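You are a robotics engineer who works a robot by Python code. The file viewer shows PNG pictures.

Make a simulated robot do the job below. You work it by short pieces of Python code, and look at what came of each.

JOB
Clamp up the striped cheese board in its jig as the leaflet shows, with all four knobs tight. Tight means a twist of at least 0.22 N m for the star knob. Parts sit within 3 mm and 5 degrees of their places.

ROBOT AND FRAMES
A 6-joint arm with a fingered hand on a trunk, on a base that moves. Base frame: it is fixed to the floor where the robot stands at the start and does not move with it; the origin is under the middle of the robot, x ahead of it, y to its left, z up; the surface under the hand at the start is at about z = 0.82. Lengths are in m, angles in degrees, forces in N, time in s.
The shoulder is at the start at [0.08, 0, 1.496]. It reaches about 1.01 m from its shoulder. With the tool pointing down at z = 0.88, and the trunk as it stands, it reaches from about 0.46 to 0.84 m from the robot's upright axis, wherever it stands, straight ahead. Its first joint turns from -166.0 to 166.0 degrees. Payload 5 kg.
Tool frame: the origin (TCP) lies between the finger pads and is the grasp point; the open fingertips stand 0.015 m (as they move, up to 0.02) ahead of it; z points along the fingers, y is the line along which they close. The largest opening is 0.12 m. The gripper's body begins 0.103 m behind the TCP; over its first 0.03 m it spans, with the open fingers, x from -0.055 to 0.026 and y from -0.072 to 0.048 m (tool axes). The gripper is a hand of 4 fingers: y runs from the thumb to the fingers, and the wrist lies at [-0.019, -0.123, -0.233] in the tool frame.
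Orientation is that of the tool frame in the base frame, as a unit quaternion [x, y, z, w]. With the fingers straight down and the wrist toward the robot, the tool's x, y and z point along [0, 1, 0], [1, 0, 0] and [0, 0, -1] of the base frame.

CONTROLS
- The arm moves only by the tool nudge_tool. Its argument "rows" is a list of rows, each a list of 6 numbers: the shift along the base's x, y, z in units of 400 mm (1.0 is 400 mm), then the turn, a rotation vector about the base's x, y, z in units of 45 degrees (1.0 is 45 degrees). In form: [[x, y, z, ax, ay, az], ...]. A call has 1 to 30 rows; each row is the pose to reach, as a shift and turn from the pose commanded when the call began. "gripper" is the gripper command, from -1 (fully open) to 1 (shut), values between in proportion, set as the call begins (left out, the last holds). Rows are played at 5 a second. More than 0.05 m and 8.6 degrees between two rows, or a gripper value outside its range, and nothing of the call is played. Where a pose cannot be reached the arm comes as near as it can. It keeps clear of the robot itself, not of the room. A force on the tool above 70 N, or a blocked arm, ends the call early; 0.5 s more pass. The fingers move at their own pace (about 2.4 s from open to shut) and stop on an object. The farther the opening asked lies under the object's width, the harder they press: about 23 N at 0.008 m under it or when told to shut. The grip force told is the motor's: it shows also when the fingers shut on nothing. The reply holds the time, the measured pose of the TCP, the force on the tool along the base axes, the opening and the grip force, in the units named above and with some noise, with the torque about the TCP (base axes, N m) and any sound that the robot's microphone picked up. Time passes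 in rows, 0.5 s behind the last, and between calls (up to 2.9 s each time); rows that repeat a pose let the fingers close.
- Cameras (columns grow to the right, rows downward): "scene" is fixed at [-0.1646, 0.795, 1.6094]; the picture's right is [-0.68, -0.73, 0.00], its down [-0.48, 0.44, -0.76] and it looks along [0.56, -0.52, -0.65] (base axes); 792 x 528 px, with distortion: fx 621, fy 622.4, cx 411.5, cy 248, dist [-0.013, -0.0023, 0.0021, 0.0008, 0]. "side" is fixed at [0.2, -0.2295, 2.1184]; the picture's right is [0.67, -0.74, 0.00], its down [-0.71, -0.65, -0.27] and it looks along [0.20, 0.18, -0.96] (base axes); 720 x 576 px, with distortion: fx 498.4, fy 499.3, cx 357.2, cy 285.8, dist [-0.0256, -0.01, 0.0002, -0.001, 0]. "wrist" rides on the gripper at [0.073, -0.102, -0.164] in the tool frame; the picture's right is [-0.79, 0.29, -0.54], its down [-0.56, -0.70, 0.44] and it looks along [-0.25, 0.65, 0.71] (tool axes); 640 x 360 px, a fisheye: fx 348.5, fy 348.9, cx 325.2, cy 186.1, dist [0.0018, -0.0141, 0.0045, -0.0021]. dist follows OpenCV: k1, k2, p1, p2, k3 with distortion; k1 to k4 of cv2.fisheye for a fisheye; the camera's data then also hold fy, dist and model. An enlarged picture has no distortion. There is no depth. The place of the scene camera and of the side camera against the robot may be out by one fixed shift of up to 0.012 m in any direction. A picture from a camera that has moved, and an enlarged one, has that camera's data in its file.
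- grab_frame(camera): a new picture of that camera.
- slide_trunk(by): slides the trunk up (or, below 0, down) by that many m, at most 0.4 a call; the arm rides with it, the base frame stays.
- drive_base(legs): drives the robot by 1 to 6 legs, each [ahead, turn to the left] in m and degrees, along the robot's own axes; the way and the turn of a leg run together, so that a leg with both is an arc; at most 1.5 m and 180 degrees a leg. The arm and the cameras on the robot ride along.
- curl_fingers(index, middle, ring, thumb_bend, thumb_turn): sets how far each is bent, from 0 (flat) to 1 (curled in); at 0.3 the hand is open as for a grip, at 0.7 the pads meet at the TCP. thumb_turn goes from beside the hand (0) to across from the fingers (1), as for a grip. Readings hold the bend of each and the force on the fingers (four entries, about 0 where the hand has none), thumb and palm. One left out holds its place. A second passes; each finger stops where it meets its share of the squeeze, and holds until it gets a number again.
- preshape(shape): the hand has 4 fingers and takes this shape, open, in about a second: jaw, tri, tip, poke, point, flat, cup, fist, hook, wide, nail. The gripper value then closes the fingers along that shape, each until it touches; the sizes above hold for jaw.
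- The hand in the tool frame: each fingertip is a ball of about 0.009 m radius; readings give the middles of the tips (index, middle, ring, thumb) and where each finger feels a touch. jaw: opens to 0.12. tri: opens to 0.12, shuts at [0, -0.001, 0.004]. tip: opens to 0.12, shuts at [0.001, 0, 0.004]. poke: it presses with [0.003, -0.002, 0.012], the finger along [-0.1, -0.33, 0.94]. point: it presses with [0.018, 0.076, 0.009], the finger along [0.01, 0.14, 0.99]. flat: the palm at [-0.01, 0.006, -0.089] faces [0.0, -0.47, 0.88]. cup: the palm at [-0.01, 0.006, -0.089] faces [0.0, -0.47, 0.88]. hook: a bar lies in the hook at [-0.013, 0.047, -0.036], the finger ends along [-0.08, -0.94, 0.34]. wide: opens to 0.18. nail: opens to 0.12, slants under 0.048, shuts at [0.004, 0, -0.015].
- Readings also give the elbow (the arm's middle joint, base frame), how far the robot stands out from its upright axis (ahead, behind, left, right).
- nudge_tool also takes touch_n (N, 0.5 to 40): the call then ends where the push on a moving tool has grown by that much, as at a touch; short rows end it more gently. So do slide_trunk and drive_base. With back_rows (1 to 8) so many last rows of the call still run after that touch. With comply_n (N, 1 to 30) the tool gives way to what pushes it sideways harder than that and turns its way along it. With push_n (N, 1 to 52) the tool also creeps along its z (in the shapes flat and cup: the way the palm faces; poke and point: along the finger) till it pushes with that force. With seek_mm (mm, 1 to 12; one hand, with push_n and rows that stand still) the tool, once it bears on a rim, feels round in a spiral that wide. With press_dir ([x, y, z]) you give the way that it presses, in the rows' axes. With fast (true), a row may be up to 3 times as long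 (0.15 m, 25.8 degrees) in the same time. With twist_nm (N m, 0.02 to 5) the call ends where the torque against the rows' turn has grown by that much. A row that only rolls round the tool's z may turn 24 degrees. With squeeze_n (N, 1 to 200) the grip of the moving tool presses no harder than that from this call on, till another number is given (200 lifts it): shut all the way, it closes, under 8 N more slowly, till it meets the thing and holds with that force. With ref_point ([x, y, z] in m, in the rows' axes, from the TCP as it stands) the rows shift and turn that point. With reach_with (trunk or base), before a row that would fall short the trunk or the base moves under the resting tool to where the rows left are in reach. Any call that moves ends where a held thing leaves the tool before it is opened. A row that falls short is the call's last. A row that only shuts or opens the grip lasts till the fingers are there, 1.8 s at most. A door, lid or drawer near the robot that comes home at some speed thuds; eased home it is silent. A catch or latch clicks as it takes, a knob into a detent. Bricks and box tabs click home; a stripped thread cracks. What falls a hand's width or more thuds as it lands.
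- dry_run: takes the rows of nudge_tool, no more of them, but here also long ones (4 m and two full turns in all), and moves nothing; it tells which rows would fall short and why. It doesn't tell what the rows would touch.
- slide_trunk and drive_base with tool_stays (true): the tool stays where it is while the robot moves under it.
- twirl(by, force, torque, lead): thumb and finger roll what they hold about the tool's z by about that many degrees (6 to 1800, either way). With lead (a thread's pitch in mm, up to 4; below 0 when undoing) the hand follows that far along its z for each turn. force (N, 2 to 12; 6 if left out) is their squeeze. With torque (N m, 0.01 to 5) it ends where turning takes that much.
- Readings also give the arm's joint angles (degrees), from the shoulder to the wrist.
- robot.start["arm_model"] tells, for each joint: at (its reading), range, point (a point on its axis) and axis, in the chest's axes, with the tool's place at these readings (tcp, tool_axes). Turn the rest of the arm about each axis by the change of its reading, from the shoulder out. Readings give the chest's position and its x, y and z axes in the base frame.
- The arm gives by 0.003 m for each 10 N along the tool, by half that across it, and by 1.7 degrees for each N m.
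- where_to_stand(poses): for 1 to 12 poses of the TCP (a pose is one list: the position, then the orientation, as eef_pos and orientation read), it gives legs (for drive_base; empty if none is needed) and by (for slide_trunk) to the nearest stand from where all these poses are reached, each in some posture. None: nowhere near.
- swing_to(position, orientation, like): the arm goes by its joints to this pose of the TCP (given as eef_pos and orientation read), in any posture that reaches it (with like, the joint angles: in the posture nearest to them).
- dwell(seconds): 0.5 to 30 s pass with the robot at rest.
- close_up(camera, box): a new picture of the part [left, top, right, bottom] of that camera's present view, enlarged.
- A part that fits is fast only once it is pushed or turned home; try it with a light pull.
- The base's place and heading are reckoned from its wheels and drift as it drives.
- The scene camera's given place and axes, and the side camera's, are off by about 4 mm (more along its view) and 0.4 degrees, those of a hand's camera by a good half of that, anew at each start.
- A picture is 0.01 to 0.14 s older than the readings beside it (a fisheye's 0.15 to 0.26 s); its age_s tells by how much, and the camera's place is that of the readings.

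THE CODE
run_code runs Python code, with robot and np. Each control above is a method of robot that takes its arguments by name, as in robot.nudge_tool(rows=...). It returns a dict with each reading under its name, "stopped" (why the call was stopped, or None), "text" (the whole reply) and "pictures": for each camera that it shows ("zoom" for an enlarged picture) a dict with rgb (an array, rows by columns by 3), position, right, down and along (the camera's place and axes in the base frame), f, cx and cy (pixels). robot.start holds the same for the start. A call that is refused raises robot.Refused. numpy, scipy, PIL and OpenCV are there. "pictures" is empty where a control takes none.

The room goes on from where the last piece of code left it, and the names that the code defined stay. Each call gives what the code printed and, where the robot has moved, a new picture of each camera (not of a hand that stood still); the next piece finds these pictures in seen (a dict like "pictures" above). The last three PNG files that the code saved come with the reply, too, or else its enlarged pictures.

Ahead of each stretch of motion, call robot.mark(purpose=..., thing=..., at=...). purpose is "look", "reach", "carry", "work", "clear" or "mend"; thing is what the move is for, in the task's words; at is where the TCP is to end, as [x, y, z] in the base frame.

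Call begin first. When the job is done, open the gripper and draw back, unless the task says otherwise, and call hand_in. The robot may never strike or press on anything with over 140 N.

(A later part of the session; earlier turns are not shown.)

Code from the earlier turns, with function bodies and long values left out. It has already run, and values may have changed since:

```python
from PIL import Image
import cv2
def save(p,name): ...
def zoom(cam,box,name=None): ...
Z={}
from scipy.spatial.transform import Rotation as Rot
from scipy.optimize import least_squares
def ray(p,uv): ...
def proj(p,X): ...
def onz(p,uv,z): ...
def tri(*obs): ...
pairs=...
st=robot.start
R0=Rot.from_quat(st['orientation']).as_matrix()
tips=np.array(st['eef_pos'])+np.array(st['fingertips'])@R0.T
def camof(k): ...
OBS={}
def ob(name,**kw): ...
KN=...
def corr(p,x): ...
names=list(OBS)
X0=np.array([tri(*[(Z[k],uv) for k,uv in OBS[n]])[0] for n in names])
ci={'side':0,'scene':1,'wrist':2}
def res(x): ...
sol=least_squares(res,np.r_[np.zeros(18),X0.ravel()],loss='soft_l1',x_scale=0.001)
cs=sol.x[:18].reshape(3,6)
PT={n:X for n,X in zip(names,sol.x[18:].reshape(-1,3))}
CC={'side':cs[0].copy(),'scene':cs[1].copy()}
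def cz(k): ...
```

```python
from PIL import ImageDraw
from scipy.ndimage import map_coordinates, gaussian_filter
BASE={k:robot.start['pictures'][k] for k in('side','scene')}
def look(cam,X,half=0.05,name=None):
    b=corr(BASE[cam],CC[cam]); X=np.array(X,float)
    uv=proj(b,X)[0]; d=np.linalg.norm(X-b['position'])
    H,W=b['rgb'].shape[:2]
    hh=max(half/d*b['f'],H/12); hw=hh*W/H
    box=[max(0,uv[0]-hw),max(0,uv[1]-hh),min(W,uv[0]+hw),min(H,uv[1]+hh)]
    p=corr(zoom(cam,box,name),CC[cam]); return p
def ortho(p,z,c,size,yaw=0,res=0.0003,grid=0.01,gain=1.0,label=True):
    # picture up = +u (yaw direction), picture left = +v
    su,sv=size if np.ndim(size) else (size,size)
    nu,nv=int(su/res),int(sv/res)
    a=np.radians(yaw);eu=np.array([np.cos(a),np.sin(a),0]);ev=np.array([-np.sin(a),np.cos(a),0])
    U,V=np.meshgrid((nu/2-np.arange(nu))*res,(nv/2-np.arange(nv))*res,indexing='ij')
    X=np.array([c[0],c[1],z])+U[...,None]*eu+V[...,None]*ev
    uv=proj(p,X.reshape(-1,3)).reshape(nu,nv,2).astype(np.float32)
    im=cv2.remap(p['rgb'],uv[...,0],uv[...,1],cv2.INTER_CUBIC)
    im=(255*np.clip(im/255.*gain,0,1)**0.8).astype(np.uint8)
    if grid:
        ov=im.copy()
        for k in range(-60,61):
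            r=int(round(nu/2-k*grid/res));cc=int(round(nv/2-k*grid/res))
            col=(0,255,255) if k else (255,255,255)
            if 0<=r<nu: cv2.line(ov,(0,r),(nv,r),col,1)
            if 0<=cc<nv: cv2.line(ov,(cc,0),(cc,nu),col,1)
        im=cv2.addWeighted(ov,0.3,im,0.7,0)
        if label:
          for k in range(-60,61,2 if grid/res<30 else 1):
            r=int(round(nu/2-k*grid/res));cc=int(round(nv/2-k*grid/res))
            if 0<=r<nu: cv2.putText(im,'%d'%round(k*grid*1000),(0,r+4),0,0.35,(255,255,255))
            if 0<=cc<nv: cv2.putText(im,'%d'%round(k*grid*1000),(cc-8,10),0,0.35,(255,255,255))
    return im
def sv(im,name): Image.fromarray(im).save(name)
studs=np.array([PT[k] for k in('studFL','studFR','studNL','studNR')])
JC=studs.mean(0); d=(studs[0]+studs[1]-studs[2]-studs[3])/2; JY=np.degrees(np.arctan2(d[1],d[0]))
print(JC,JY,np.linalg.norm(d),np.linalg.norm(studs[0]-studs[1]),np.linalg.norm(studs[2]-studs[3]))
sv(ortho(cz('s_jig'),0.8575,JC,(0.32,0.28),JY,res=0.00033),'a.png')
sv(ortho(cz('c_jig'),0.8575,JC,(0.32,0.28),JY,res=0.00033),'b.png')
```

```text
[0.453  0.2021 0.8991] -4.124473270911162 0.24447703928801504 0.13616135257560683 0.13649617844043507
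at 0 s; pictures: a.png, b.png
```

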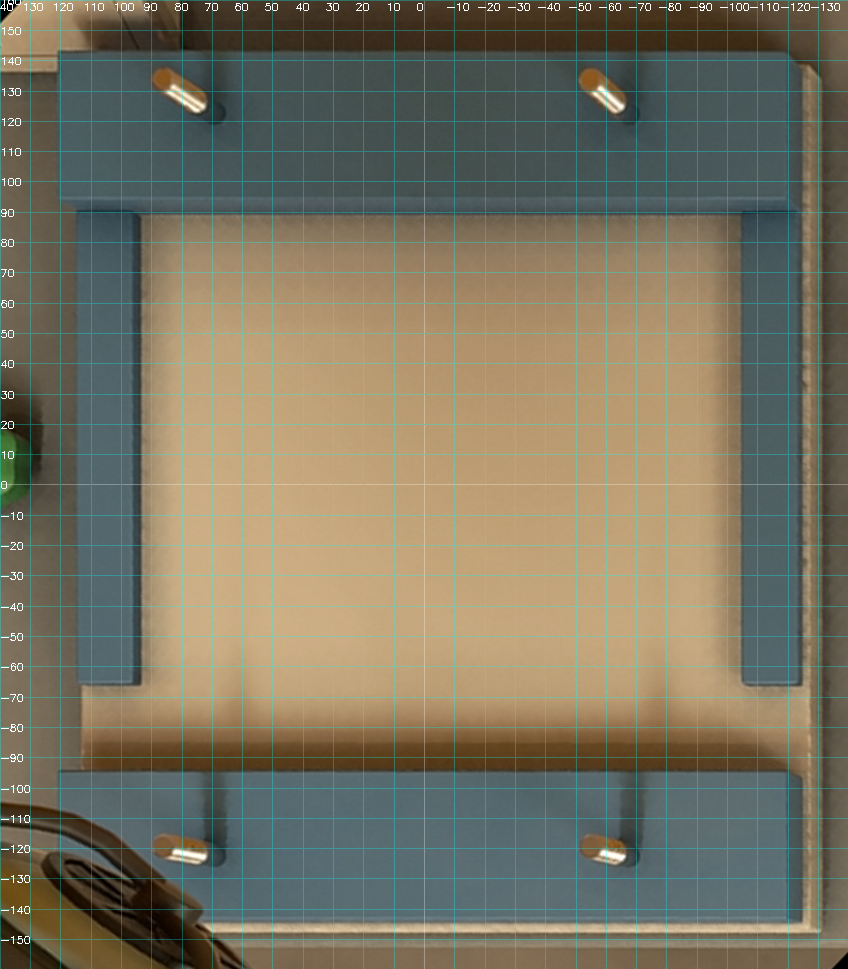

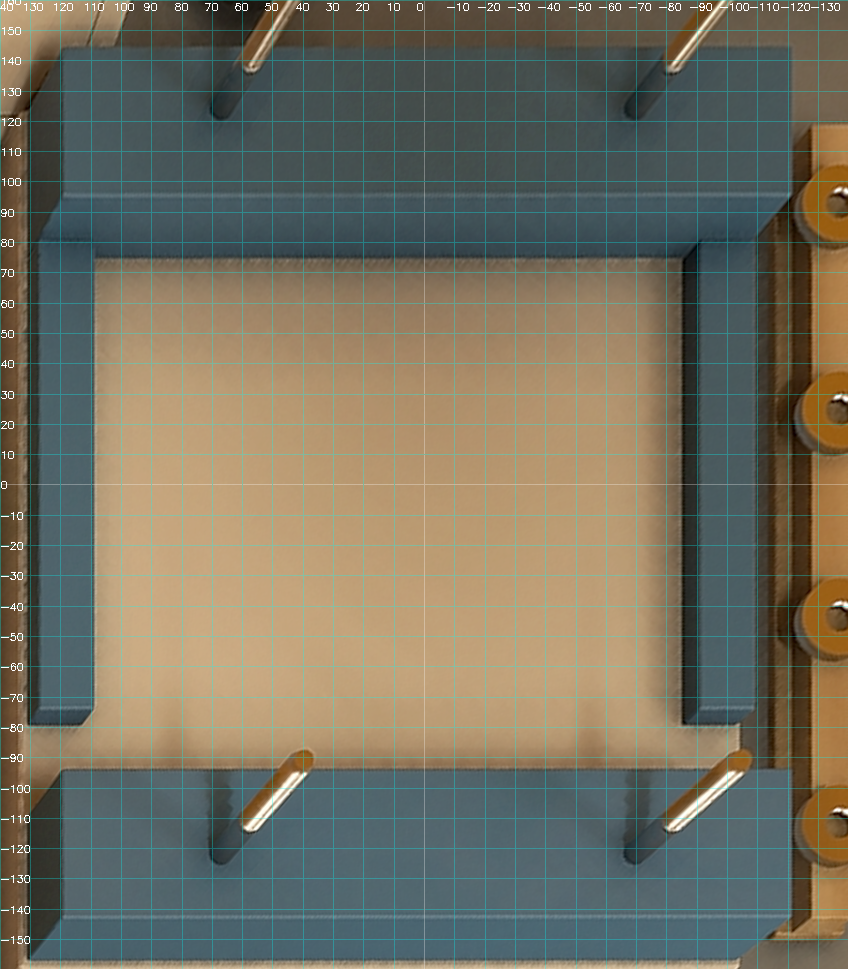

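```python
ZT=0.8205
def c2(k,a,b,z):
    A,B=onz(cz(k),a,z),onz(cz(k),b,z); d=B-A
    return (A+B)/2,np.degrees(np.arctan2(d[1],d[0]))
def c4(*n):
    P=np.array([PT[i] for i in n]);d=P[0]+P[1]-P[2]-P[3]
    return P.mean(0),np.degrees(np.arctan2(d[1],d[0]))
parts={}
parts['mapL']=c4('mapL_a','mapL_b','mapL_c','mapL_d')
parts['pur']=c4('pur_a','pur_b','pur_c','pur_d')
parts['redL']=c4('red_a','red_b','red_c','red_d')
parts['walA']=c2('s_mid',(378,247),(240,116),0.8405)
parts['walB']=c2('s_mid',(365,459),(515,322),0.8405)
parts['mapM']=c2('s_mid',(132,476),(284,339),0.8405)
parts['redR']=c2('s_right',(253,467),(494,198),0.8405)
parts['mapR']=c2('s_right',(389,489),(628,219),0.8405)
b=corr(BASE['side'],CC['side']);A,B=onz(b,(521,393),0.8405),onz(b,(466,339),0.8405);d=B-A
parts['mapS']=((A+B)/2,np.degrees(np.arctan2(d[1],d[0])))
ims=[];PS={}
for k,(c,y) in parts.items():
    print(k,c,y)
    PS[k]=(look('side',c,0.1),look('scene',c,0.1))
    for p in PS[k]: ims.append(np.rot90(ortho(p,0.8405,c,(0.23,0.044),y,res=0.00022,gain=1.5,label=False),-1))
sv(np.vstack(ims[:6]),'a.png');sv(np.vstack(ims[6:12]),'b.png');sv(np.vstack(ims[12:]),'c.png')
```

```text
mapL [0.4656 0.5718 0.8407] -4.206843001848905
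pur [0.4696 0.4523 0.8406] -5.499807338471324
redL [0.486  0.3956 0.8405] -3.909006115023742
walA [0.6759 0.0704 0.8405] 85.95667009503975
walB [ 0.5985 -0.1669  0.8405] -5.596657290116408
mapM [ 0.4363 -0.0132  0.8405] -4.87335079902536
redR [ 0.3858 -0.6106  0.8405] -4.065039264735309
mapR [ 0.4263 -0.6717  0.8405] -4.267712956180312
mapS [ 0.5398 -0.3929  0.8405] 85.977289041261
at 0 s; pictures: a.png, b.png, c.png
```

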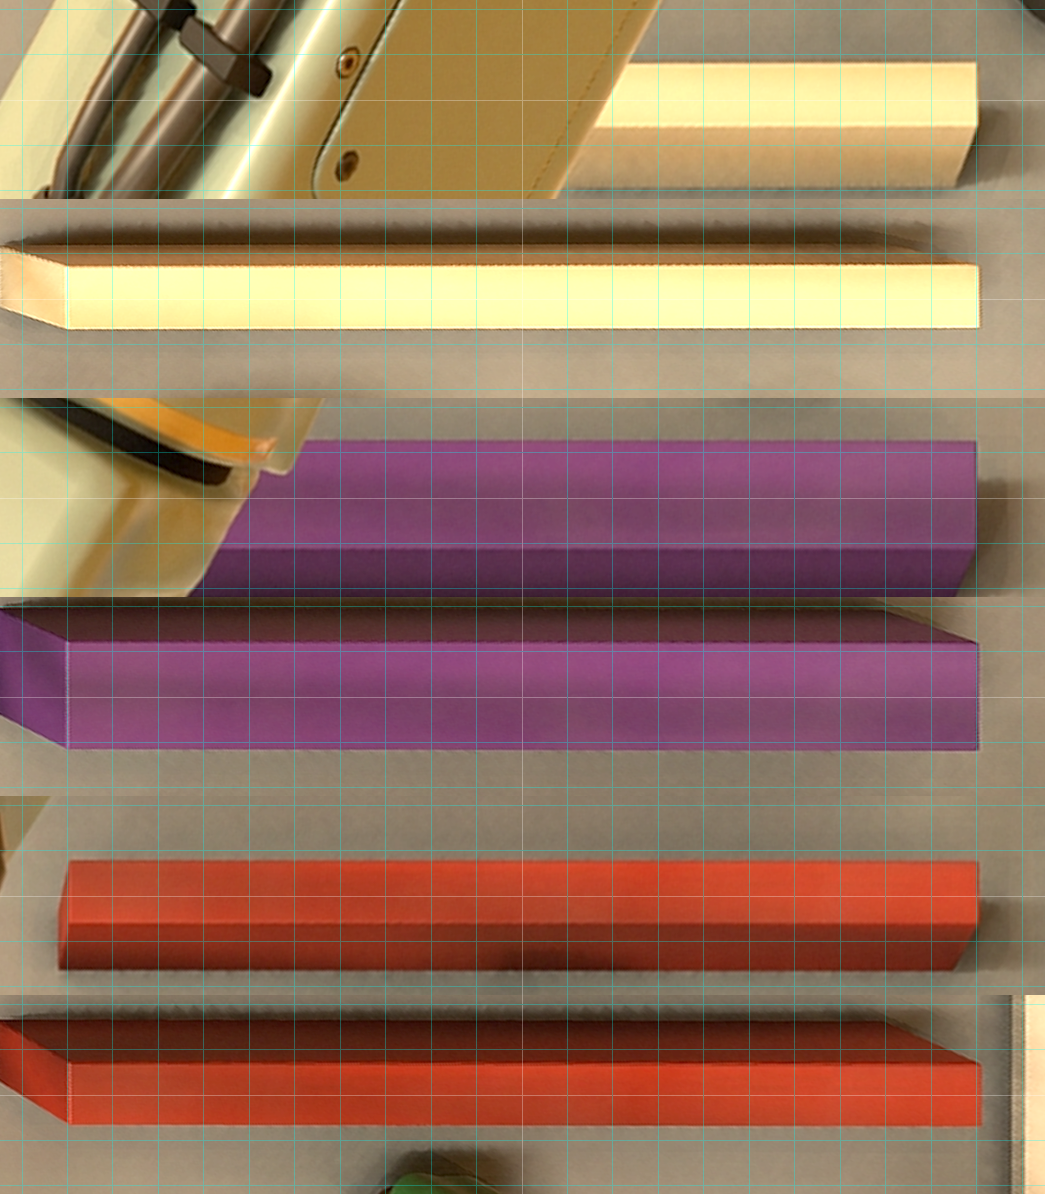

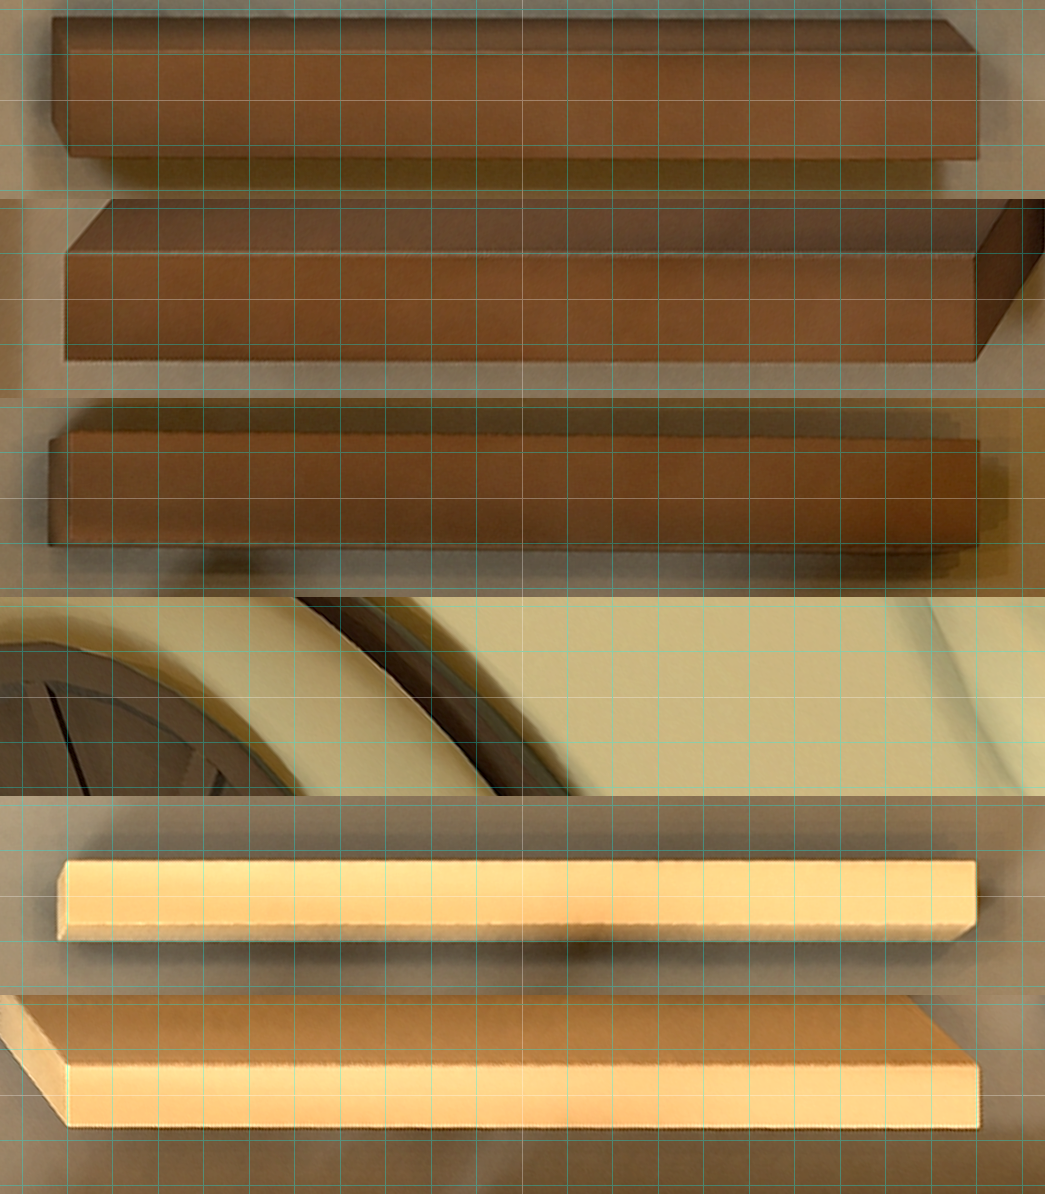

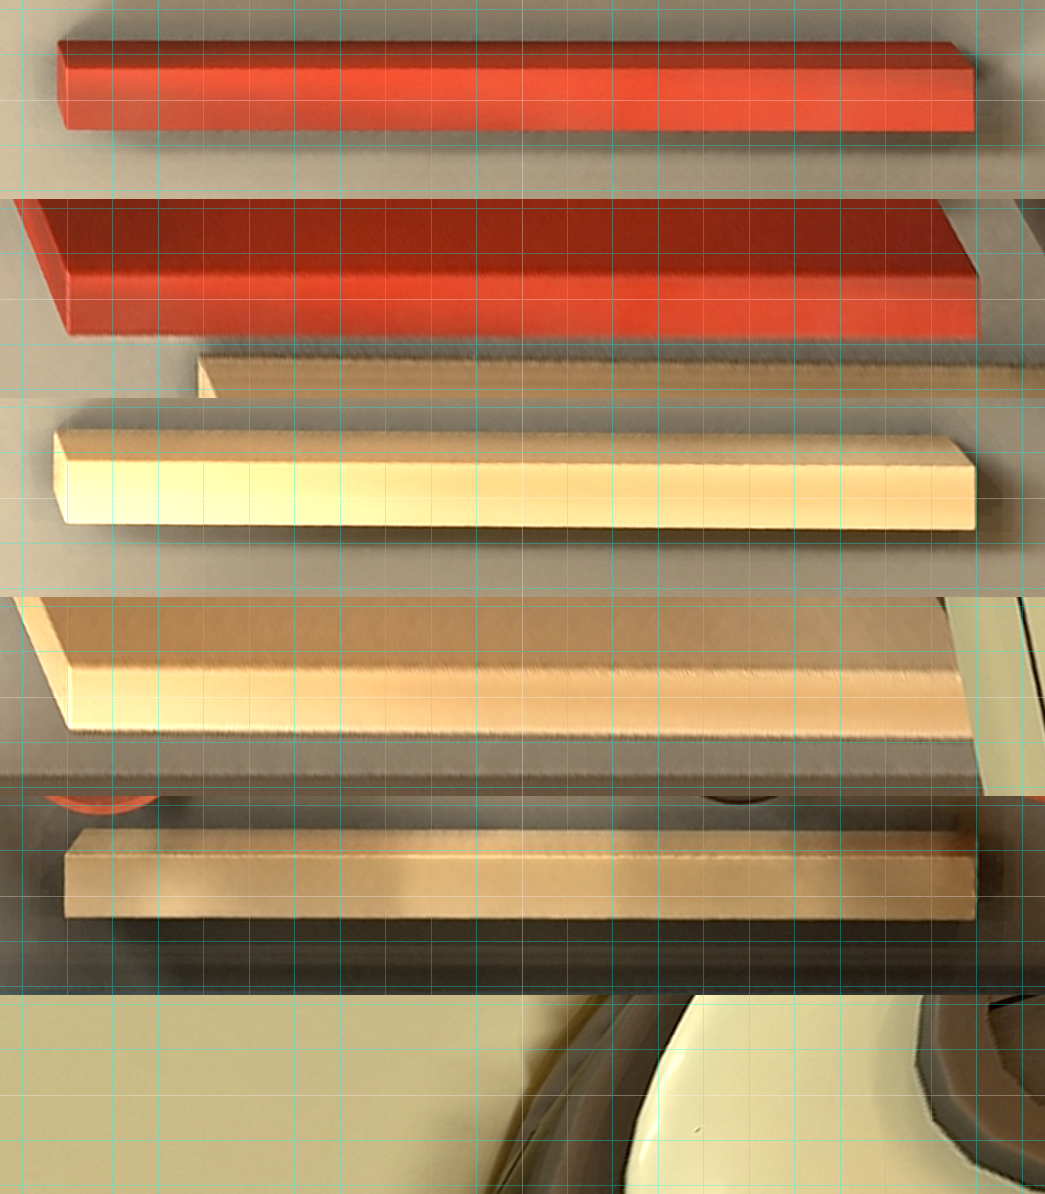

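```python
def shift(k,du,dv,dy=0):
    c,y=parts[k];a=np.radians(y)
    parts[k]=(c+np.array([np.cos(a)*du-np.sin(a)*dv,np.sin(a)*du+np.cos(a)*dv,0])/1000,y+dy)
shift('mapL',0,0.8);shift('pur',0,0.7);shift('redL',0.4,0.7);shift('walA',0,-1.4,-0.1);shift('walB',0.3,1.5,-0.45);shift('mapM',0,0.5);shift('redR',0,0,-0.1);shift('mapR',0,0.5,-0.35);shift('mapS',-0.3,2,-0.1)
b=corr(BASE['side'],CC['side'])
wc=onz(b,(354,346),0.86)
Z['s_wedge']=zoom('side',[294,298,414,394],'a.png')
p=look('scene',PT['knobL2'],0.03,'b.png')
p=look('scene',PT['w3'],0.03,'c.png')
```

```text
at 0 s; pictures: a.png, b.png, c.png
```

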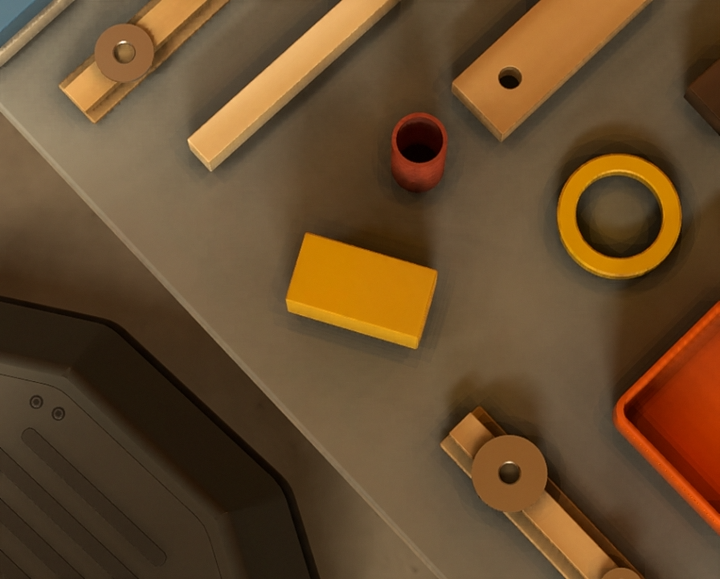

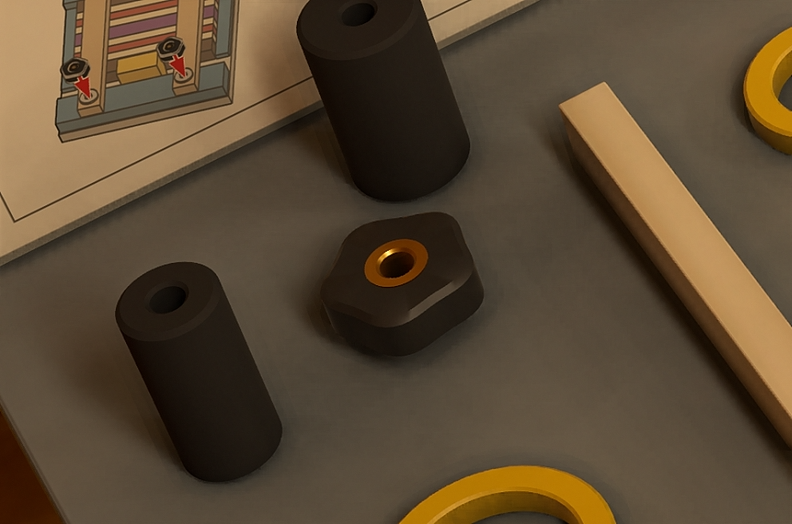

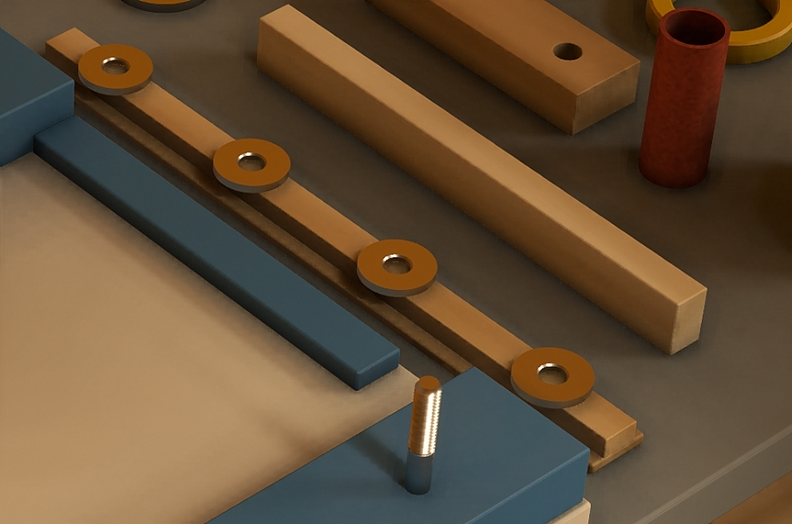

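```python
Sw=corr(Z['s_wedge'],CC['side']);Cw=cz('c_wedge')
wp=[]
for a,b in [((307,233),(312,291)),((437,270),(350,182)),((418,338),(446,202)),((287,299),(413,312))]:
    X,e=tri((Sw,a),(Cw,b));wp.append(X);print(X,e)
wp=np.array(wp);print([np.linalg.norm(wp[i]-wp[(i+1)%4]) for i in range(4)])
d=wp[0]+wp[3]-wp[1]-wp[2];WY=np.degrees(np.arctan2(d[1],d[0]));WC=wp.mean(0);print(WC,WY)
# end face profile
n=d/np.linalg.norm(d);n[2]=0;P0=(wp[0]+wp[3])/2;t=np.array([-n[1],n[0],0])
for uv in [(312,291),(413,312),(296,376),(396,398),(311,411),(364,423)]:
    o,dd=ray(Cw,uv);X=o+dd*((P0-o)@n)/(dd@n);print(uv,round((X-P0)@t*1000,1),round(X[2],4))
b=corr(BASE['side'],CC['side'])
KN0={'kL1':onz(b,(166,154),0.8425),'kL2':PT['knobL2'],'kB':PT['knob'],'kR':PT['knobR']}
ims=[]
for k,c in KN0.items():
    ims.append(np.vstack([ortho(look(cam,c,0.03),0.8425,c,0.06,0,res=0.00022,gain=2,grid=0.01) for cam in('side','scene')]))
sv(np.hstack(ims),'a.png')
ims=[]
for k in('w1','w2','w3','w4'):
    c=PT[k];ims.append(np.vstack([ortho(look(cam,c,0.03),0.8348,c,0.06,JY,res=0.00022,gain=1.3,grid=0.01) for cam in('side','scene')]))
sv(np.hstack(ims),'b.png')
hB2=onz(cz('s_mid'),(453,276),0.8376)
parts['caulA']=((PT['caulA_h1']+PT['caulA_h2'])/2,np.degrees(np.arctan2(*(PT['caulA_h1']-PT['caulA_h2'])[1::-1])))
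parts['caulB']=((hB2+PT['caulB_h1'])/2,np.degrees(np.arctan2(*(hB2-PT['caulB_h1'])[1::-1])))
ims=[]
for k in('caulA','caulB'):
    c,y=parts[k];print(k,c,y)
    for cam in('side','scene'): ims.append(np.rot90(ortho(look(cam,c,0.14),0.8376,c,(0.31,0.06),y,res=0.00028,gain=1.2,label=False),-1))
sv(np.vstack(ims),'c.png')
```

```text
[ 0.3392 -0.0666  0.864 ] [0.0001, 0.0001]
[ 0.3639 -0.118   0.8652] [0.0004, 0.0004]
[ 0.3375 -0.131   0.865 ] [0.0002, 0.0002]
[ 0.3126 -0.0795  0.8644] [0.0004, 0.0004]
[np.float64(0.057023529713927476), np.float64(0.029451900811232334), np.float64(0.05729374035987259), np.float64(0.029507278453630742)]
[ 0.3383 -0.0988  0.8646] 115.73524460660025
(312, 291) -14.7 0.864
(413, 312) 15.1 0.8644
(296, 376) -14.6 0.8315
(396, 398) 15.5 0.8317
(311, 411) -8.3 0.8197
(364, 423) 7.8 0.8197
caulA [0.7503 0.0928 0.8376] 84.67472011397788
caulB [ 0.5741 -0.092   0.8376] -4.461559639598769
at 0 s; pictures: a.png, b.png, c.png
```

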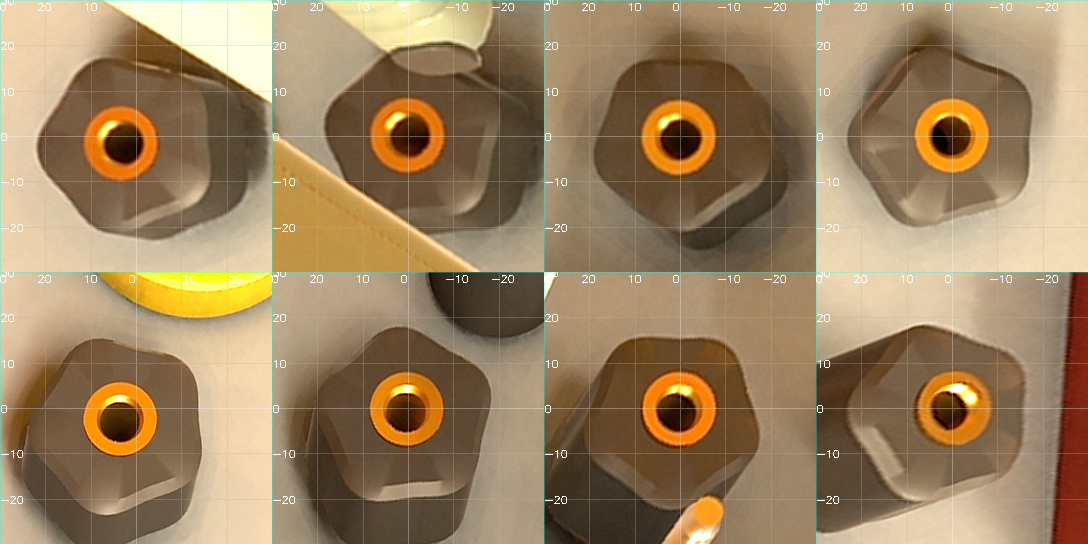

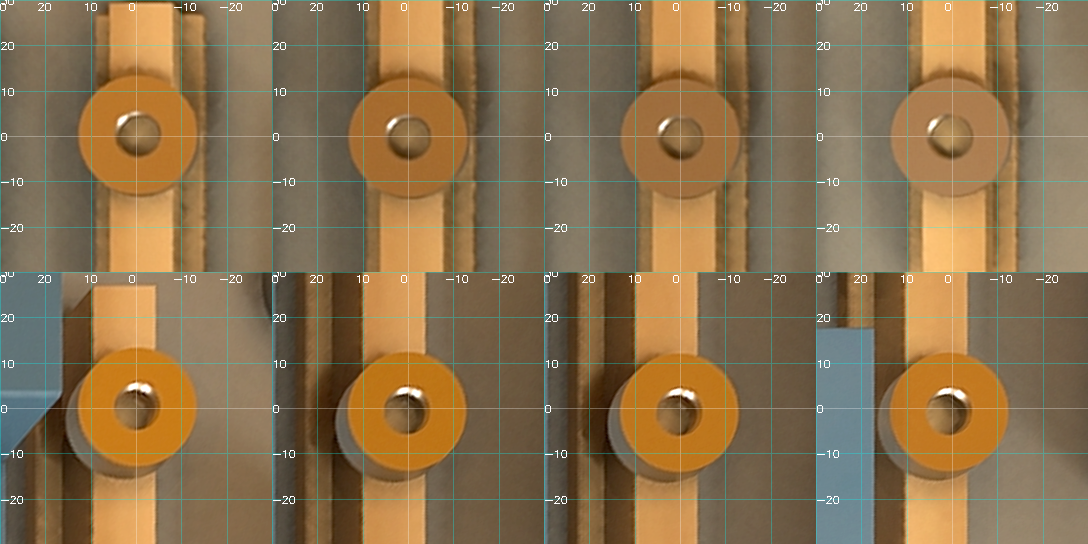

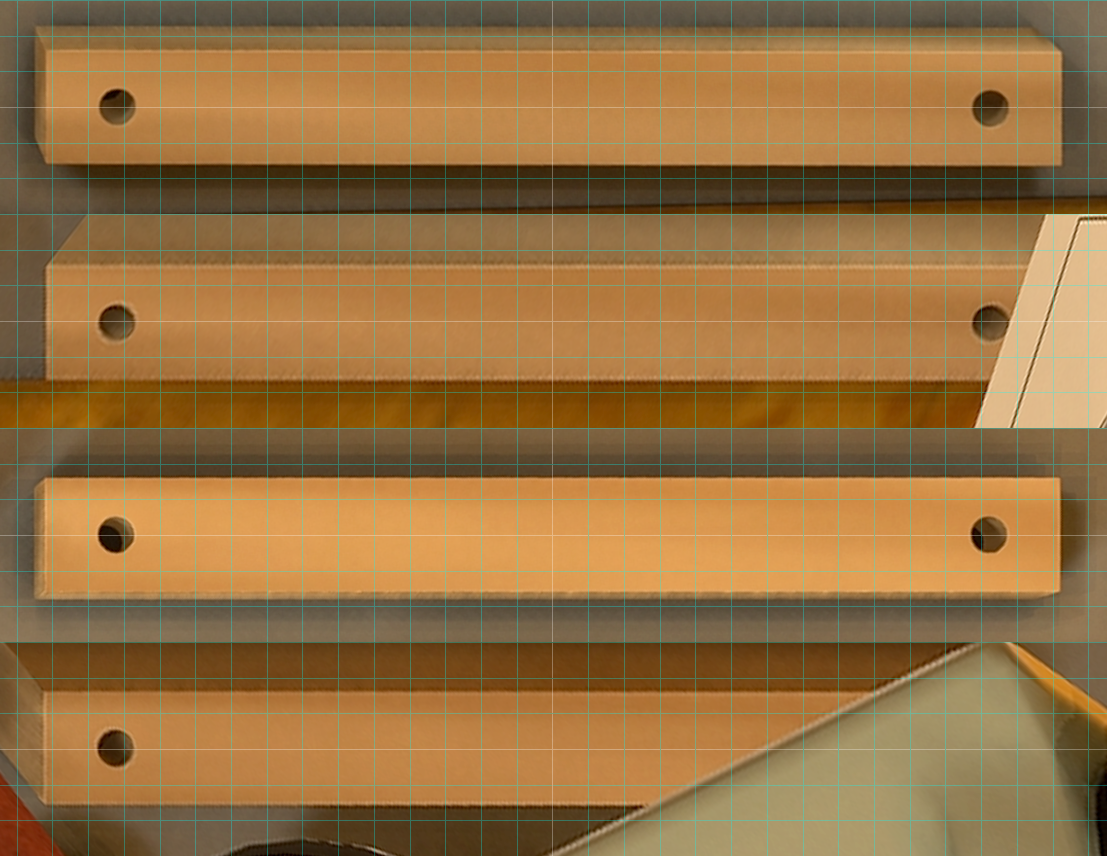

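```python
KN0['kL1']=KN0['kL1']+np.array([-0.002,0.0033,0])
print(KN0)
RD=Rot.from_matrix(np.array([[0,1,0],[1,0,0],[0,0,-1.]]).T)
def ori(psi,pitch=0,roll=0):
    # psi: heading of tool y; pitch>0 leans the wrist up/forward (about tool x); roll about tool y
    return Rot.from_euler('z',psi,degrees=True)*RD*Rot.from_euler('xy',[pitch,roll],degrees=True)
def J(u,v,z):
    a=np.radians(JY);return np.array([JC[0]+(u*np.cos(a)-v*np.sin(a))/1000,JC[1]+(u*np.sin(a)+v*np.cos(a))/1000,z])
def toJ(X):
    a=np.radians(JY);d=np.array(X)[...,:2]-JC[:2];return np.stack([(d[...,0]*np.cos(a)+d[...,1]*np.sin(a))*1000,(-d[...,0]*np.sin(a)+d[...,1]*np.cos(a))*1000],-1)
def pose(X,R): return [float(a) for a in X]+[float(a) for a in R.as_quat()]
T={'walA':(parts['walA'][0],-4),'mapM':(parts['mapM'][0],85),'mapM2':(parts['mapM'][0],-95),'redL':(parts['redL'][0],86),'mapL':(parts['mapL'][0],86),'mapS':(parts['mapS'][0],-4),
'redR':(parts['redR'][0],-94),'mapR':(parts['mapR'][0],-94),'walB':(parts['walB'][0],-96),'wedge':(WC,25.7),'caulA':(parts['caulA'][0],-5),'caulB':(parts['caulB'][0],-94),'caulB2':(parts['caulB'][0],86),
'far':(J(60,0,0.85),-4),'near':(J(-80,0,0.85),-4),'caulLp':(J(0,68,0.87),86),'caulRp':(J(0,-68,0.87),86),'caulRp2':(J(0,-68,0.87),-94),'NR':(J(-122,-68,0.89),20),'NR86':(J(-122,-68,0.89),86),'NL':(J(-122,68,0.89),40),'w4':(PT['w4'],86),'w4b':(PT['w4'],-94),'kL1':(KN0['kL1'],60),'kR':(KN0['kR'],-60)}
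for k,(X,psi) in T.items():
    r=robot.where_to_stand(poses=[pose(X,ori(psi))]);print(k,X,psi,r['text'][:200].replace('\n',' | '))
```

```text
{'kL1': array([0.3826, 0.6768, 0.8425]), 'kL2': array([0.5437, 0.631 , 0.8425]), 'kB': array([0.6632, 0.2243, 0.8426]), 'kR': array([ 0.3131, -0.5354,  0.8425])}
walA [0.6773 0.0703 0.8405] -4 legs: [] | by: -0.1
mapM [ 0.4363 -0.0127  0.8405] 85 legs: [] | by: 0.0
mapM2 [ 0.4363 -0.0127  0.8405] -95 legs: [] | by: 0.0
redL [0.4864 0.3962 0.8405] 86 legs: [] | by: -0.1
mapL [0.4656 0.5726 0.8407] 86 legs: [[0.0, 45.0], [0.1061, 0.0], [0.0, -45.0]] | by: -0.1
mapS [ 0.5378 -0.3931  0.8405] -4 legs: [] | by: -0.2
redR [ 0.3858 -0.6106  0.8405] -94 legs: [[0.0, -90.0], [0.075, 0.0], [0.0, 90.0]] | by: -0.1
mapR [ 0.4263 -0.6712  0.8405] -94 legs: [[0.0, -45.0], [0.1061, 0.0], [0.0, 45.0]] | by: -0.2
walB [ 0.5989 -0.1655  0.8405] -96 legs: [] | by: -0.1
wedge [ 0.3383 -0.0988  0.8646] 25.7 legs: [] | by: -0.1
caulA [0.7503 0.0928 0.8376] -5 legs: [] | by: -0.2
caulB [ 0.5741 -0.092   0.8376] -94 legs: [] | by: -0.1
caulB2 [ 0.5741 -0.092   0.8376] 86 legs: [[0.15, 0.0]] | by: 0.0
far [0.5128 0.1978 0.85  ] -4 legs: [] | by: 0.0
near [0.3732 0.2079 0.85  ] -4 legs: [] | by: 0.0
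caulLp [0.4579 0.2699 0.87  ] 86 legs: [] | by: 0.0
caulRp [0.4481 0.1343 0.87  ] 86 legs: [] | by: 0.0
caulRp2 [0.4481 0.1343 0.87  ] -94 legs: [[0.0, -90.0], [-0.075, 0.0], [0.0, 90.0]] | by: 0.0
NR [0.3264 0.143  0.89  ] 20 legs: [[0.0, 45.0], [-0.1061, 0.0], [0.0, -45.0]] | by: 0.0
NR86 [0.3264 0.143  0.89  ] 86 legs: [] | by: -0.1
NL [0.3362 0.2787 0.89  ] 40 legs: [] | by: 0.0
w4 [0.3475 0.0507 0.8348] 86 legs: [] | by: 0.0
w4b [0.3475 0.0507 0.8348] -94 legs: [] | by: 0.0
kL1 [0.3826 0.6768 0.8425] 60 legs: [[0.0, -90.0], [-0.075, 0.0], [0.0, 90.0]] | by: -0.2
kR [ 0.3131 -0.5354  0.8425] -60 legs: [] | by: -0.1
at 0 s; pictures: scene, wrist, side
```

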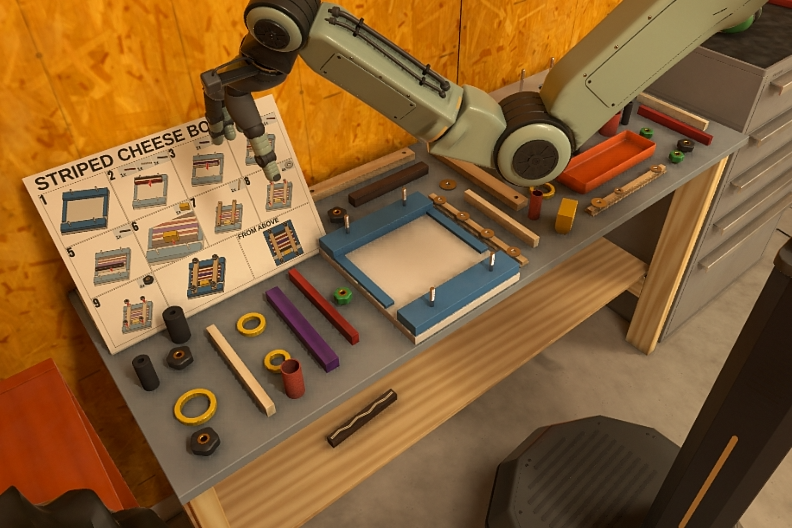

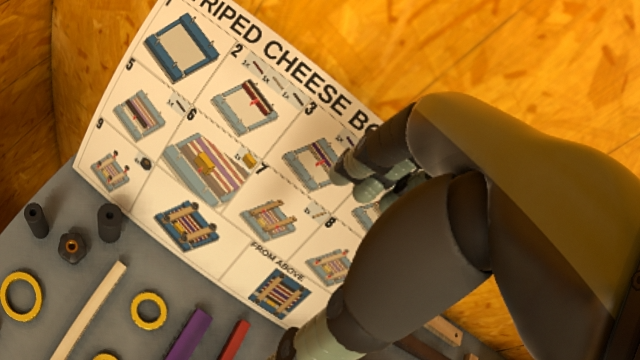

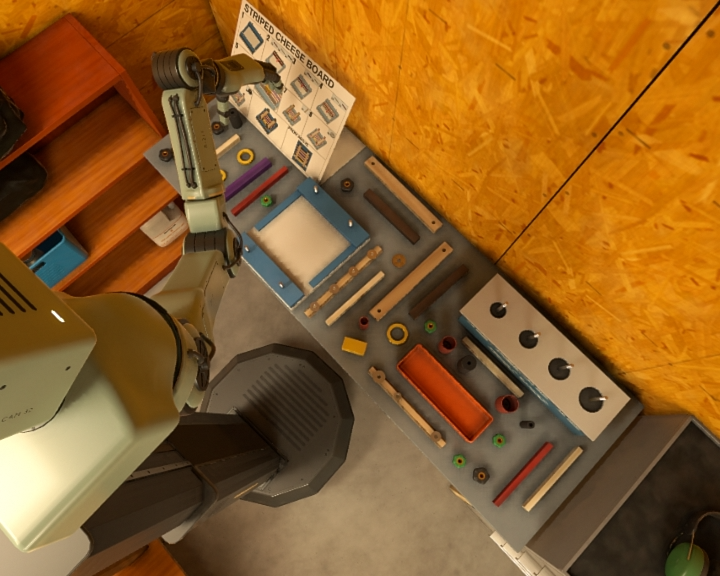

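```python
AM=robot.start['arm_model'];IDX=[0,1,3,4,5,6]
AP=np.array(AM['point'])[IDX];AA=np.array(AM['axis'])[IDX];AA/=np.linalg.norm(AA,axis=1)[:,None]
AQ=np.array(AM['at'])[IDX];AR=np.array(AM['range'])[IDX]
TA=np.array(AM['tool_axes']).T
def fk(q,chest):
    R=np.eye(3);t=np.zeros(3);pts=[]
    for i in range(6):
        pts.append(R@AP[i]+t+chest)
        Ri=Rot.from_rotvec(AA[i]*np.radians(q[i]-AQ[i])).as_matrix()
        t=R@(AP[i]-Ri@AP[i])+t;R=R@Ri
    return R@np.array(AM['tcp'])+t+chest,R@TA,np.array(pts)
def ik(X,R,chest,q0):
    Rm=R.as_matrix()
    def f(q):
        p,Rr,_=fk(q,chest);return np.r_[(p-X)*1000,Rot.from_matrix(Rr@Rm.T).as_rotvec()*200]
    s=least_squares(f,q0,method='lm')
    return s.x,np.linalg.norm(s.fun)
def seed(X,R,chest):
    w=X+R.apply([-0.019,-0.123,-0.233])-chest-np.array([0.08,0,0])
    return np.array([-np.degrees(np.arctan2(w[1],w[0])),20,80,0,-60,0.])
for dz in(0,-0.1,-0.2,-0.3):
    ch=np.array([0,0,1.4943+dz]);print('--',dz)
    for k,(X,psi) in T.items():
        R=ori(psi);q,e=ik(X,R,ch,seed(X,R,ch));p=fk(q,ch)[2]
        print('%8s'%k,np.round(q),'e%.1f'%e,'elbow',p[2].round(2),'BAD' if e>1 or (q<AR[:,0]).any() or (q>AR[:,1]).any() else '')
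```

```text
-- 0
    walA [ -7.  14.  76.  -8. -54.  14.] e0.0 elbow [0.22 0.02 1.11] 
    mapM [  21.    1.   93.   36. -103. -100.] e0.0 elbow [ 0.12 -0.02  1.09] 
   mapM2 [ -18.   -2.   97.  -35. -107.  106.] e0.0 elbow [0.1  0.01 1.09] 
    redL [-33.  17.  72.  31. -68. -59.] e0.0 elbow [0.21 0.09 1.12] 
    mapL [-49.  38.  38.  29. -49. -52.] e0.0 elbow [0.26 0.21 1.2 ] 
    mapS [ 50.  22.  65.  29. -63. -54.] e0.0 elbow [ 0.2  -0.14  1.13] 
    redR [ 59.  30.  51. -26. -53.  46.] e0.0 elbow [ 0.2  -0.2   1.16] 
    mapR [ 59.  51.  12. -36. -34.  60.] e13.4 elbow [ 0.26 -0.29  1.27] BAD
    walB [  5.  20.  68. -37. -89.  92.] e0.0 elbow [ 0.26 -0.01  1.13] 
   wedge [ 47. -21. 117.  35. -85. -73.] e0.0 elbow [0.   0.08 1.1 ] 
   caulA [ -9.  27.  56. -11. -48.  19.] e0.0 elbow [0.3  0.03 1.15] 
   caulB [ -4.  15.  74. -37. -94.  97.] e0.0 elbow [0.22 0.01 1.11] 
  caulB2 [  23.   26.   57.   35.  -96. -109.] e0.0 elbow [ 0.28 -0.08  1.15] 
     far [-31.  -3.  99. -22. -66.  39.] e0.0 elbow [0.1  0.01 1.09] 
    near [-49. -17. 112. -30. -73.  57.] e0.0 elbow [ 0.03 -0.06  1.09] 
  caulLp [-21.   5.  93.  34. -82. -65.] e0.0 elbow [0.15 0.03 1.09] 
  caulRp [ -2.  -0.  99.  37. -94. -80.] e0.0 elbow [0.12 0.   1.09] 
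 caulRp2 [ -36.    9.   89.  -32. -119.  119.] e0.0 elbow [0.16 0.06 1.1 ] BAD
      NR [-31. -32. 127.  -8. -59.  13.] e0.0 elbow [-0.08 -0.09  1.13] 
    NR86 [ -4. -17. 118.  37. -94. -77.] e0.0 elbow [-0.   -0.01  1.09] 
      NL [-47. -18. 119.  -4. -64.   7.] e0.0 elbow [ 0.02 -0.06  1.09] 
      w4 [ 15. -13. 106.  37. -99. -97.] e0.0 elbow [0.03 0.01 1.09] 
     w4b [ -34.  -10.  103.  -31. -115.  120.] e0.0 elbow [ 0.05 -0.02  1.09] 
     kL1 [-65.  44.  25.  -6. -33.   9.] e0.0 elbow [0.21 0.28 1.23] 
      kR [ 71.  12.  79.   8. -55. -13.] e0.0 elbow [ 0.12 -0.12  1.1 ] 
-- -0.1
    walA [ -7.  15.  92.  -7. -71.  11.] e0.0 elbow [0.22 0.02 1.01] 
    mapM [  21.    3.  108.   40. -116.  -89.] e0.0 elbow [ 0.13 -0.02  0.99] BAD
   mapM2 [ -18.   -1.  112.  -40. -120.   95.] e0.0 elbow [0.11 0.01 0.99] BAD
    redL [-33.  18.  88.  29. -82. -51.] e0.0 elbow [0.21 0.09 1.02] 
    mapL [-49.  33.  63.  23. -67. -41.] e0.0 elbow [0.25 0.19 1.08] 
    mapS [ 50.  21.  82.  26. -78. -46.] e0.0 elbow [ 0.2  -0.14  1.03] 
    redR [ 59.  28.  71. -22. -70.  37.] e0.0 elbow [ 0.2  -0.19  1.05] 
    mapR [ 58.  42.  46. -24. -60.  42.] e0.0 elbow [ 0.24 -0.26  1.12] 
    walB [   5.   20.   85.  -38. -102.   82.] e0.0 elbow [ 0.25 -0.01  1.03] 
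   wedge [ 47. -19. 133.  36. -99. -63.] e0.0 elbow [0.01 0.07 1.  ] 
   caulA [ -9.  26.  75.  -9. -65.  15.] e0.0 elbow [0.29 0.03 1.04] 
   caulB [  -4.   16.   91.  -39. -108.   86.] e0.0 elbow [0.23 0.01 1.01] 
  caulB2 [  23.   25.   76.   37. -110.  -99.] e0.0 elbow [ 0.27 -0.08  1.04] 
     far [-31.  -1. 114. -21. -82.  32.] e0.0 elbow [0.11 0.02 0.99] 
    near [-49. -15. 127. -29. -88.  48.] e0.0 elbow [ 0.03 -0.05  0.99] 
  caulLp [-21.   7. 107.  33. -96. -56.] e0.0 elbow [0.16 0.03 1.  ] 
  caulRp [  -2.    3.  113.   39. -107.  -70.] e0.0 elbow [0.14 0.   0.99] 
 caulRp2 [ -36.   11.  103.  -39. -132.  108.] e0.0 elbow [0.17 0.07 1.  ] BAD
      NR [-31. -29. 143.  -7. -78.  10.] e0.0 elbow [-0.06 -0.09  1.02] 
    NR86 [  -4.  -13.  133.   39. -109.  -65.] e0.0 elbow [ 0.02 -0.    0.99] 
      NL [-47. -14. 133.  -4. -83.   6.] e0.0 elbow [ 0.04 -0.04  0.99] 
      w4 [  15.  -12.  122.   40. -112.  -86.] e0.0 elbow [0.04 0.01 0.99] 
     w4b [ -34.   -8.  119.  -37. -129.  109.] e0.0 elbow [ 0.06 -0.01  0.99] BAD
     kL1 [-65.  37.  57.  -4. -57.   6.] e0.0 elbow [0.2  0.25 1.09] 
      kR [ 71.  13.  95.   7. -72. -11.] e0.0 elbow [ 0.12 -0.12  1.01] 
-- -0.2
    walA [ -7.  19. 104.  -7. -86.   9.] e0.0 elbow [0.25 0.02 0.92] 
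    mapM [  21.    8.  119.   47. -128.  -76.] e0.0 elbow [ 0.17 -0.03  0.9 ] BAD
   mapM2 [ -18.    5.  123.  -49. -133.   80.] e0.0 elbow [0.15 0.02 0.89] BAD
    redL [-33.  22.  99.  29. -96. -43.] e0.0 elbow [0.24 0.1  0.93] 
    mapL [-49.  36.  76.  22. -81. -35.] e0.0 elbow [0.26 0.2  0.99] 
    mapS [ 50.  25.  94.  26. -91. -39.] e0.0 elbow [ 0.21 -0.16  0.94] 
    redR [ 59.  31.  84. -20. -84.  32.] e0.0 elbow [ 0.21 -0.21  0.97] 
    mapR [ 58.  43.  63. -21. -75.  35.] e0.0 elbow [ 0.24 -0.26  1.02] 
    walB [   5.   24.   96.  -41. -114.   72.] e0.0 elbow [ 0.28 -0.02  0.94] 
   wedge [  47.  -11.  145.   40. -116.  -49.] e0.0 elbow [0.05 0.03 0.89] BAD
   caulA [ -9.  29.  87.  -8. -80.  13.] e0.0 elbow [0.31 0.03 0.96] 
   caulB [  -4.   20.  102.  -43. -119.   75.] e0.0 elbow [0.25 0.01 0.92] BAD
  caulB2 [  23.   28.   88.   42. -122.  -88.] e0.0 elbow [ 0.29 -0.09  0.95] BAD
     far [-31.   5. 125. -21. -98.  26.] e0.0 elbow [0.15 0.04 0.89] 
    near [ -49.   -8.  140.  -30. -105.   38.] e0.0 elbow [ 0.07 -0.02  0.89] 
  caulLp [ -21.   14.  117.   36. -110.  -47.] e0.0 elbow [0.21 0.05 0.91] 
  caulRp [  -2.    9.  124.   44. -120.  -57.] e0.0 elbow [0.18 0.   0.9 ] BAD
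 caulRp2 [ -36.   17.  113.  -51. -144.   91.] e0.0 elbow [0.21 0.09 0.92] BAD
      NR [ -31.  -19.  157.   -7. -101.    8.] e0.0 elbow [-0.   -0.05  0.9 ] BAD
    NR86 [  -4.   -4.  144.   46. -124.  -50.] e0.0 elbow [0.09 0.   0.89] BAD
      NL [ -47.   -4.  145.   -4. -104.    4.] e0.0 elbow [0.09 0.01 0.89] 
      w4 [  15.   -6.  134.   47. -126.  -71.] e0.0 elbow [0.08 0.   0.89] BAD
     w4b [ -34.   -3.  131.  -50. -142.   91.] e0.0 elbow [0.1  0.01 0.89] BAD
     kL1 [-65.  38.  71.  -3. -72.   5.] e0.0 elbow [0.2  0.26 1.  ] 
      kR [ 71.  18. 106.   6. -87.  -9.] e0.0 elbow [ 0.13 -0.15  0.92] 
-- -0.3
    walA [  -7.   27.  111.   -7. -101.    8.] e0.0 elbow [0.3  0.03 0.85] 
    mapM [  21.   18.  127.   60. -138.  -57.] e0.0 elbow [ 0.23 -0.06  0.82] BAD
   mapM2 [ -18.   15.  131.  -66. -143.   57.] e0.0 elbow [0.22 0.04 0.81] BAD
    redL [ -33.   29.  106.   30. -108.  -36.] e0.0 elbow [0.27 0.13 0.86] 
    mapL [-49.  41.  83.  22. -93. -30.] e0.0 elbow [0.28 0.22 0.91] 
    mapS [  50.   32.  101.   27. -104.  -33.] e0.0 elbow [ 0.24 -0.19  0.87] 
    redR [ 59.  37.  91. -20. -96.  27.] e0.0 elbow [ 0.22 -0.24  0.89] 
    mapR [ 58.  47.  71. -21. -87.  31.] e0.0 elbow [ 0.25 -0.28  0.95] 
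    walB [   5.   31.  103.  -47. -124.   61.] e0.0 elbow [ 0.32 -0.02  0.87] BAD
   wedge [  47.    5.  154.   52. -133.  -27.] e0.0 elbow [ 0.13 -0.06  0.79] BAD
   caulA [ -9.  35.  94.  -8. -93.  11.] e0.0 elbow [0.34 0.04 0.88] 
   caulB [  -4.   27.  109.  -51. -129.   62.] e0.0 elbow [0.3  0.01 0.85] BAD
  caulB2 [  23.   35.   95.   49. -132.  -76.] e0.0 elbow [ 0.32 -0.1   0.88] BAD
     far [ -31.   16.  132.  -23. -115.   19.] e0.0 elbow [0.21 0.08 0.81] 
    near [ -49.    6.  149.  -36. -124.   25.] e0.0 elbow [0.13 0.06 0.79] BAD
  caulLp [ -21.   24.  124.   40. -123.  -36.] e0.0 elbow [0.27 0.07 0.84] BAD
  caulRp [  -2.   20.  130.   53. -132.  -41.] e0.0 elbow [0.26 0.   0.83] BAD
 caulRp2 [ -36.   26.  119.  -73. -151.   65.] e0.0 elbow [0.25 0.13 0.85] BAD
      NR [ -31.    5.  167.   -9. -135.    2.] e0.0 elbow [0.14 0.04 0.79] BAD
    NR86 [  -4.   13.  151.   63. -138.  -24.] e0.0 elbow [0.21 0.01 0.81] BAD
      NL [ -47.   13.  152.   -5. -128.    2.] e0.0 elbow [0.17 0.09 0.81] BAD
      w4 [  15.    6.  143.   63. -138.  -48.] e0.0 elbow [ 0.16 -0.02  0.79] BAD
     w4b [ -34.    9.  140.  -78. -151.   58.] e0.0 elbow [0.16 0.06 0.8 ] BAD
     kL1 [-65.  44.  79.  -3. -85.   4.] e0.0 elbow [0.21 0.28 0.93] 
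      kR [  71.   26.  113.    6. -102.   -7.] e0.0 elbow [ 0.15 -0.2   0.84]
at 0 s; pictures: none, as the robot has not moved
```

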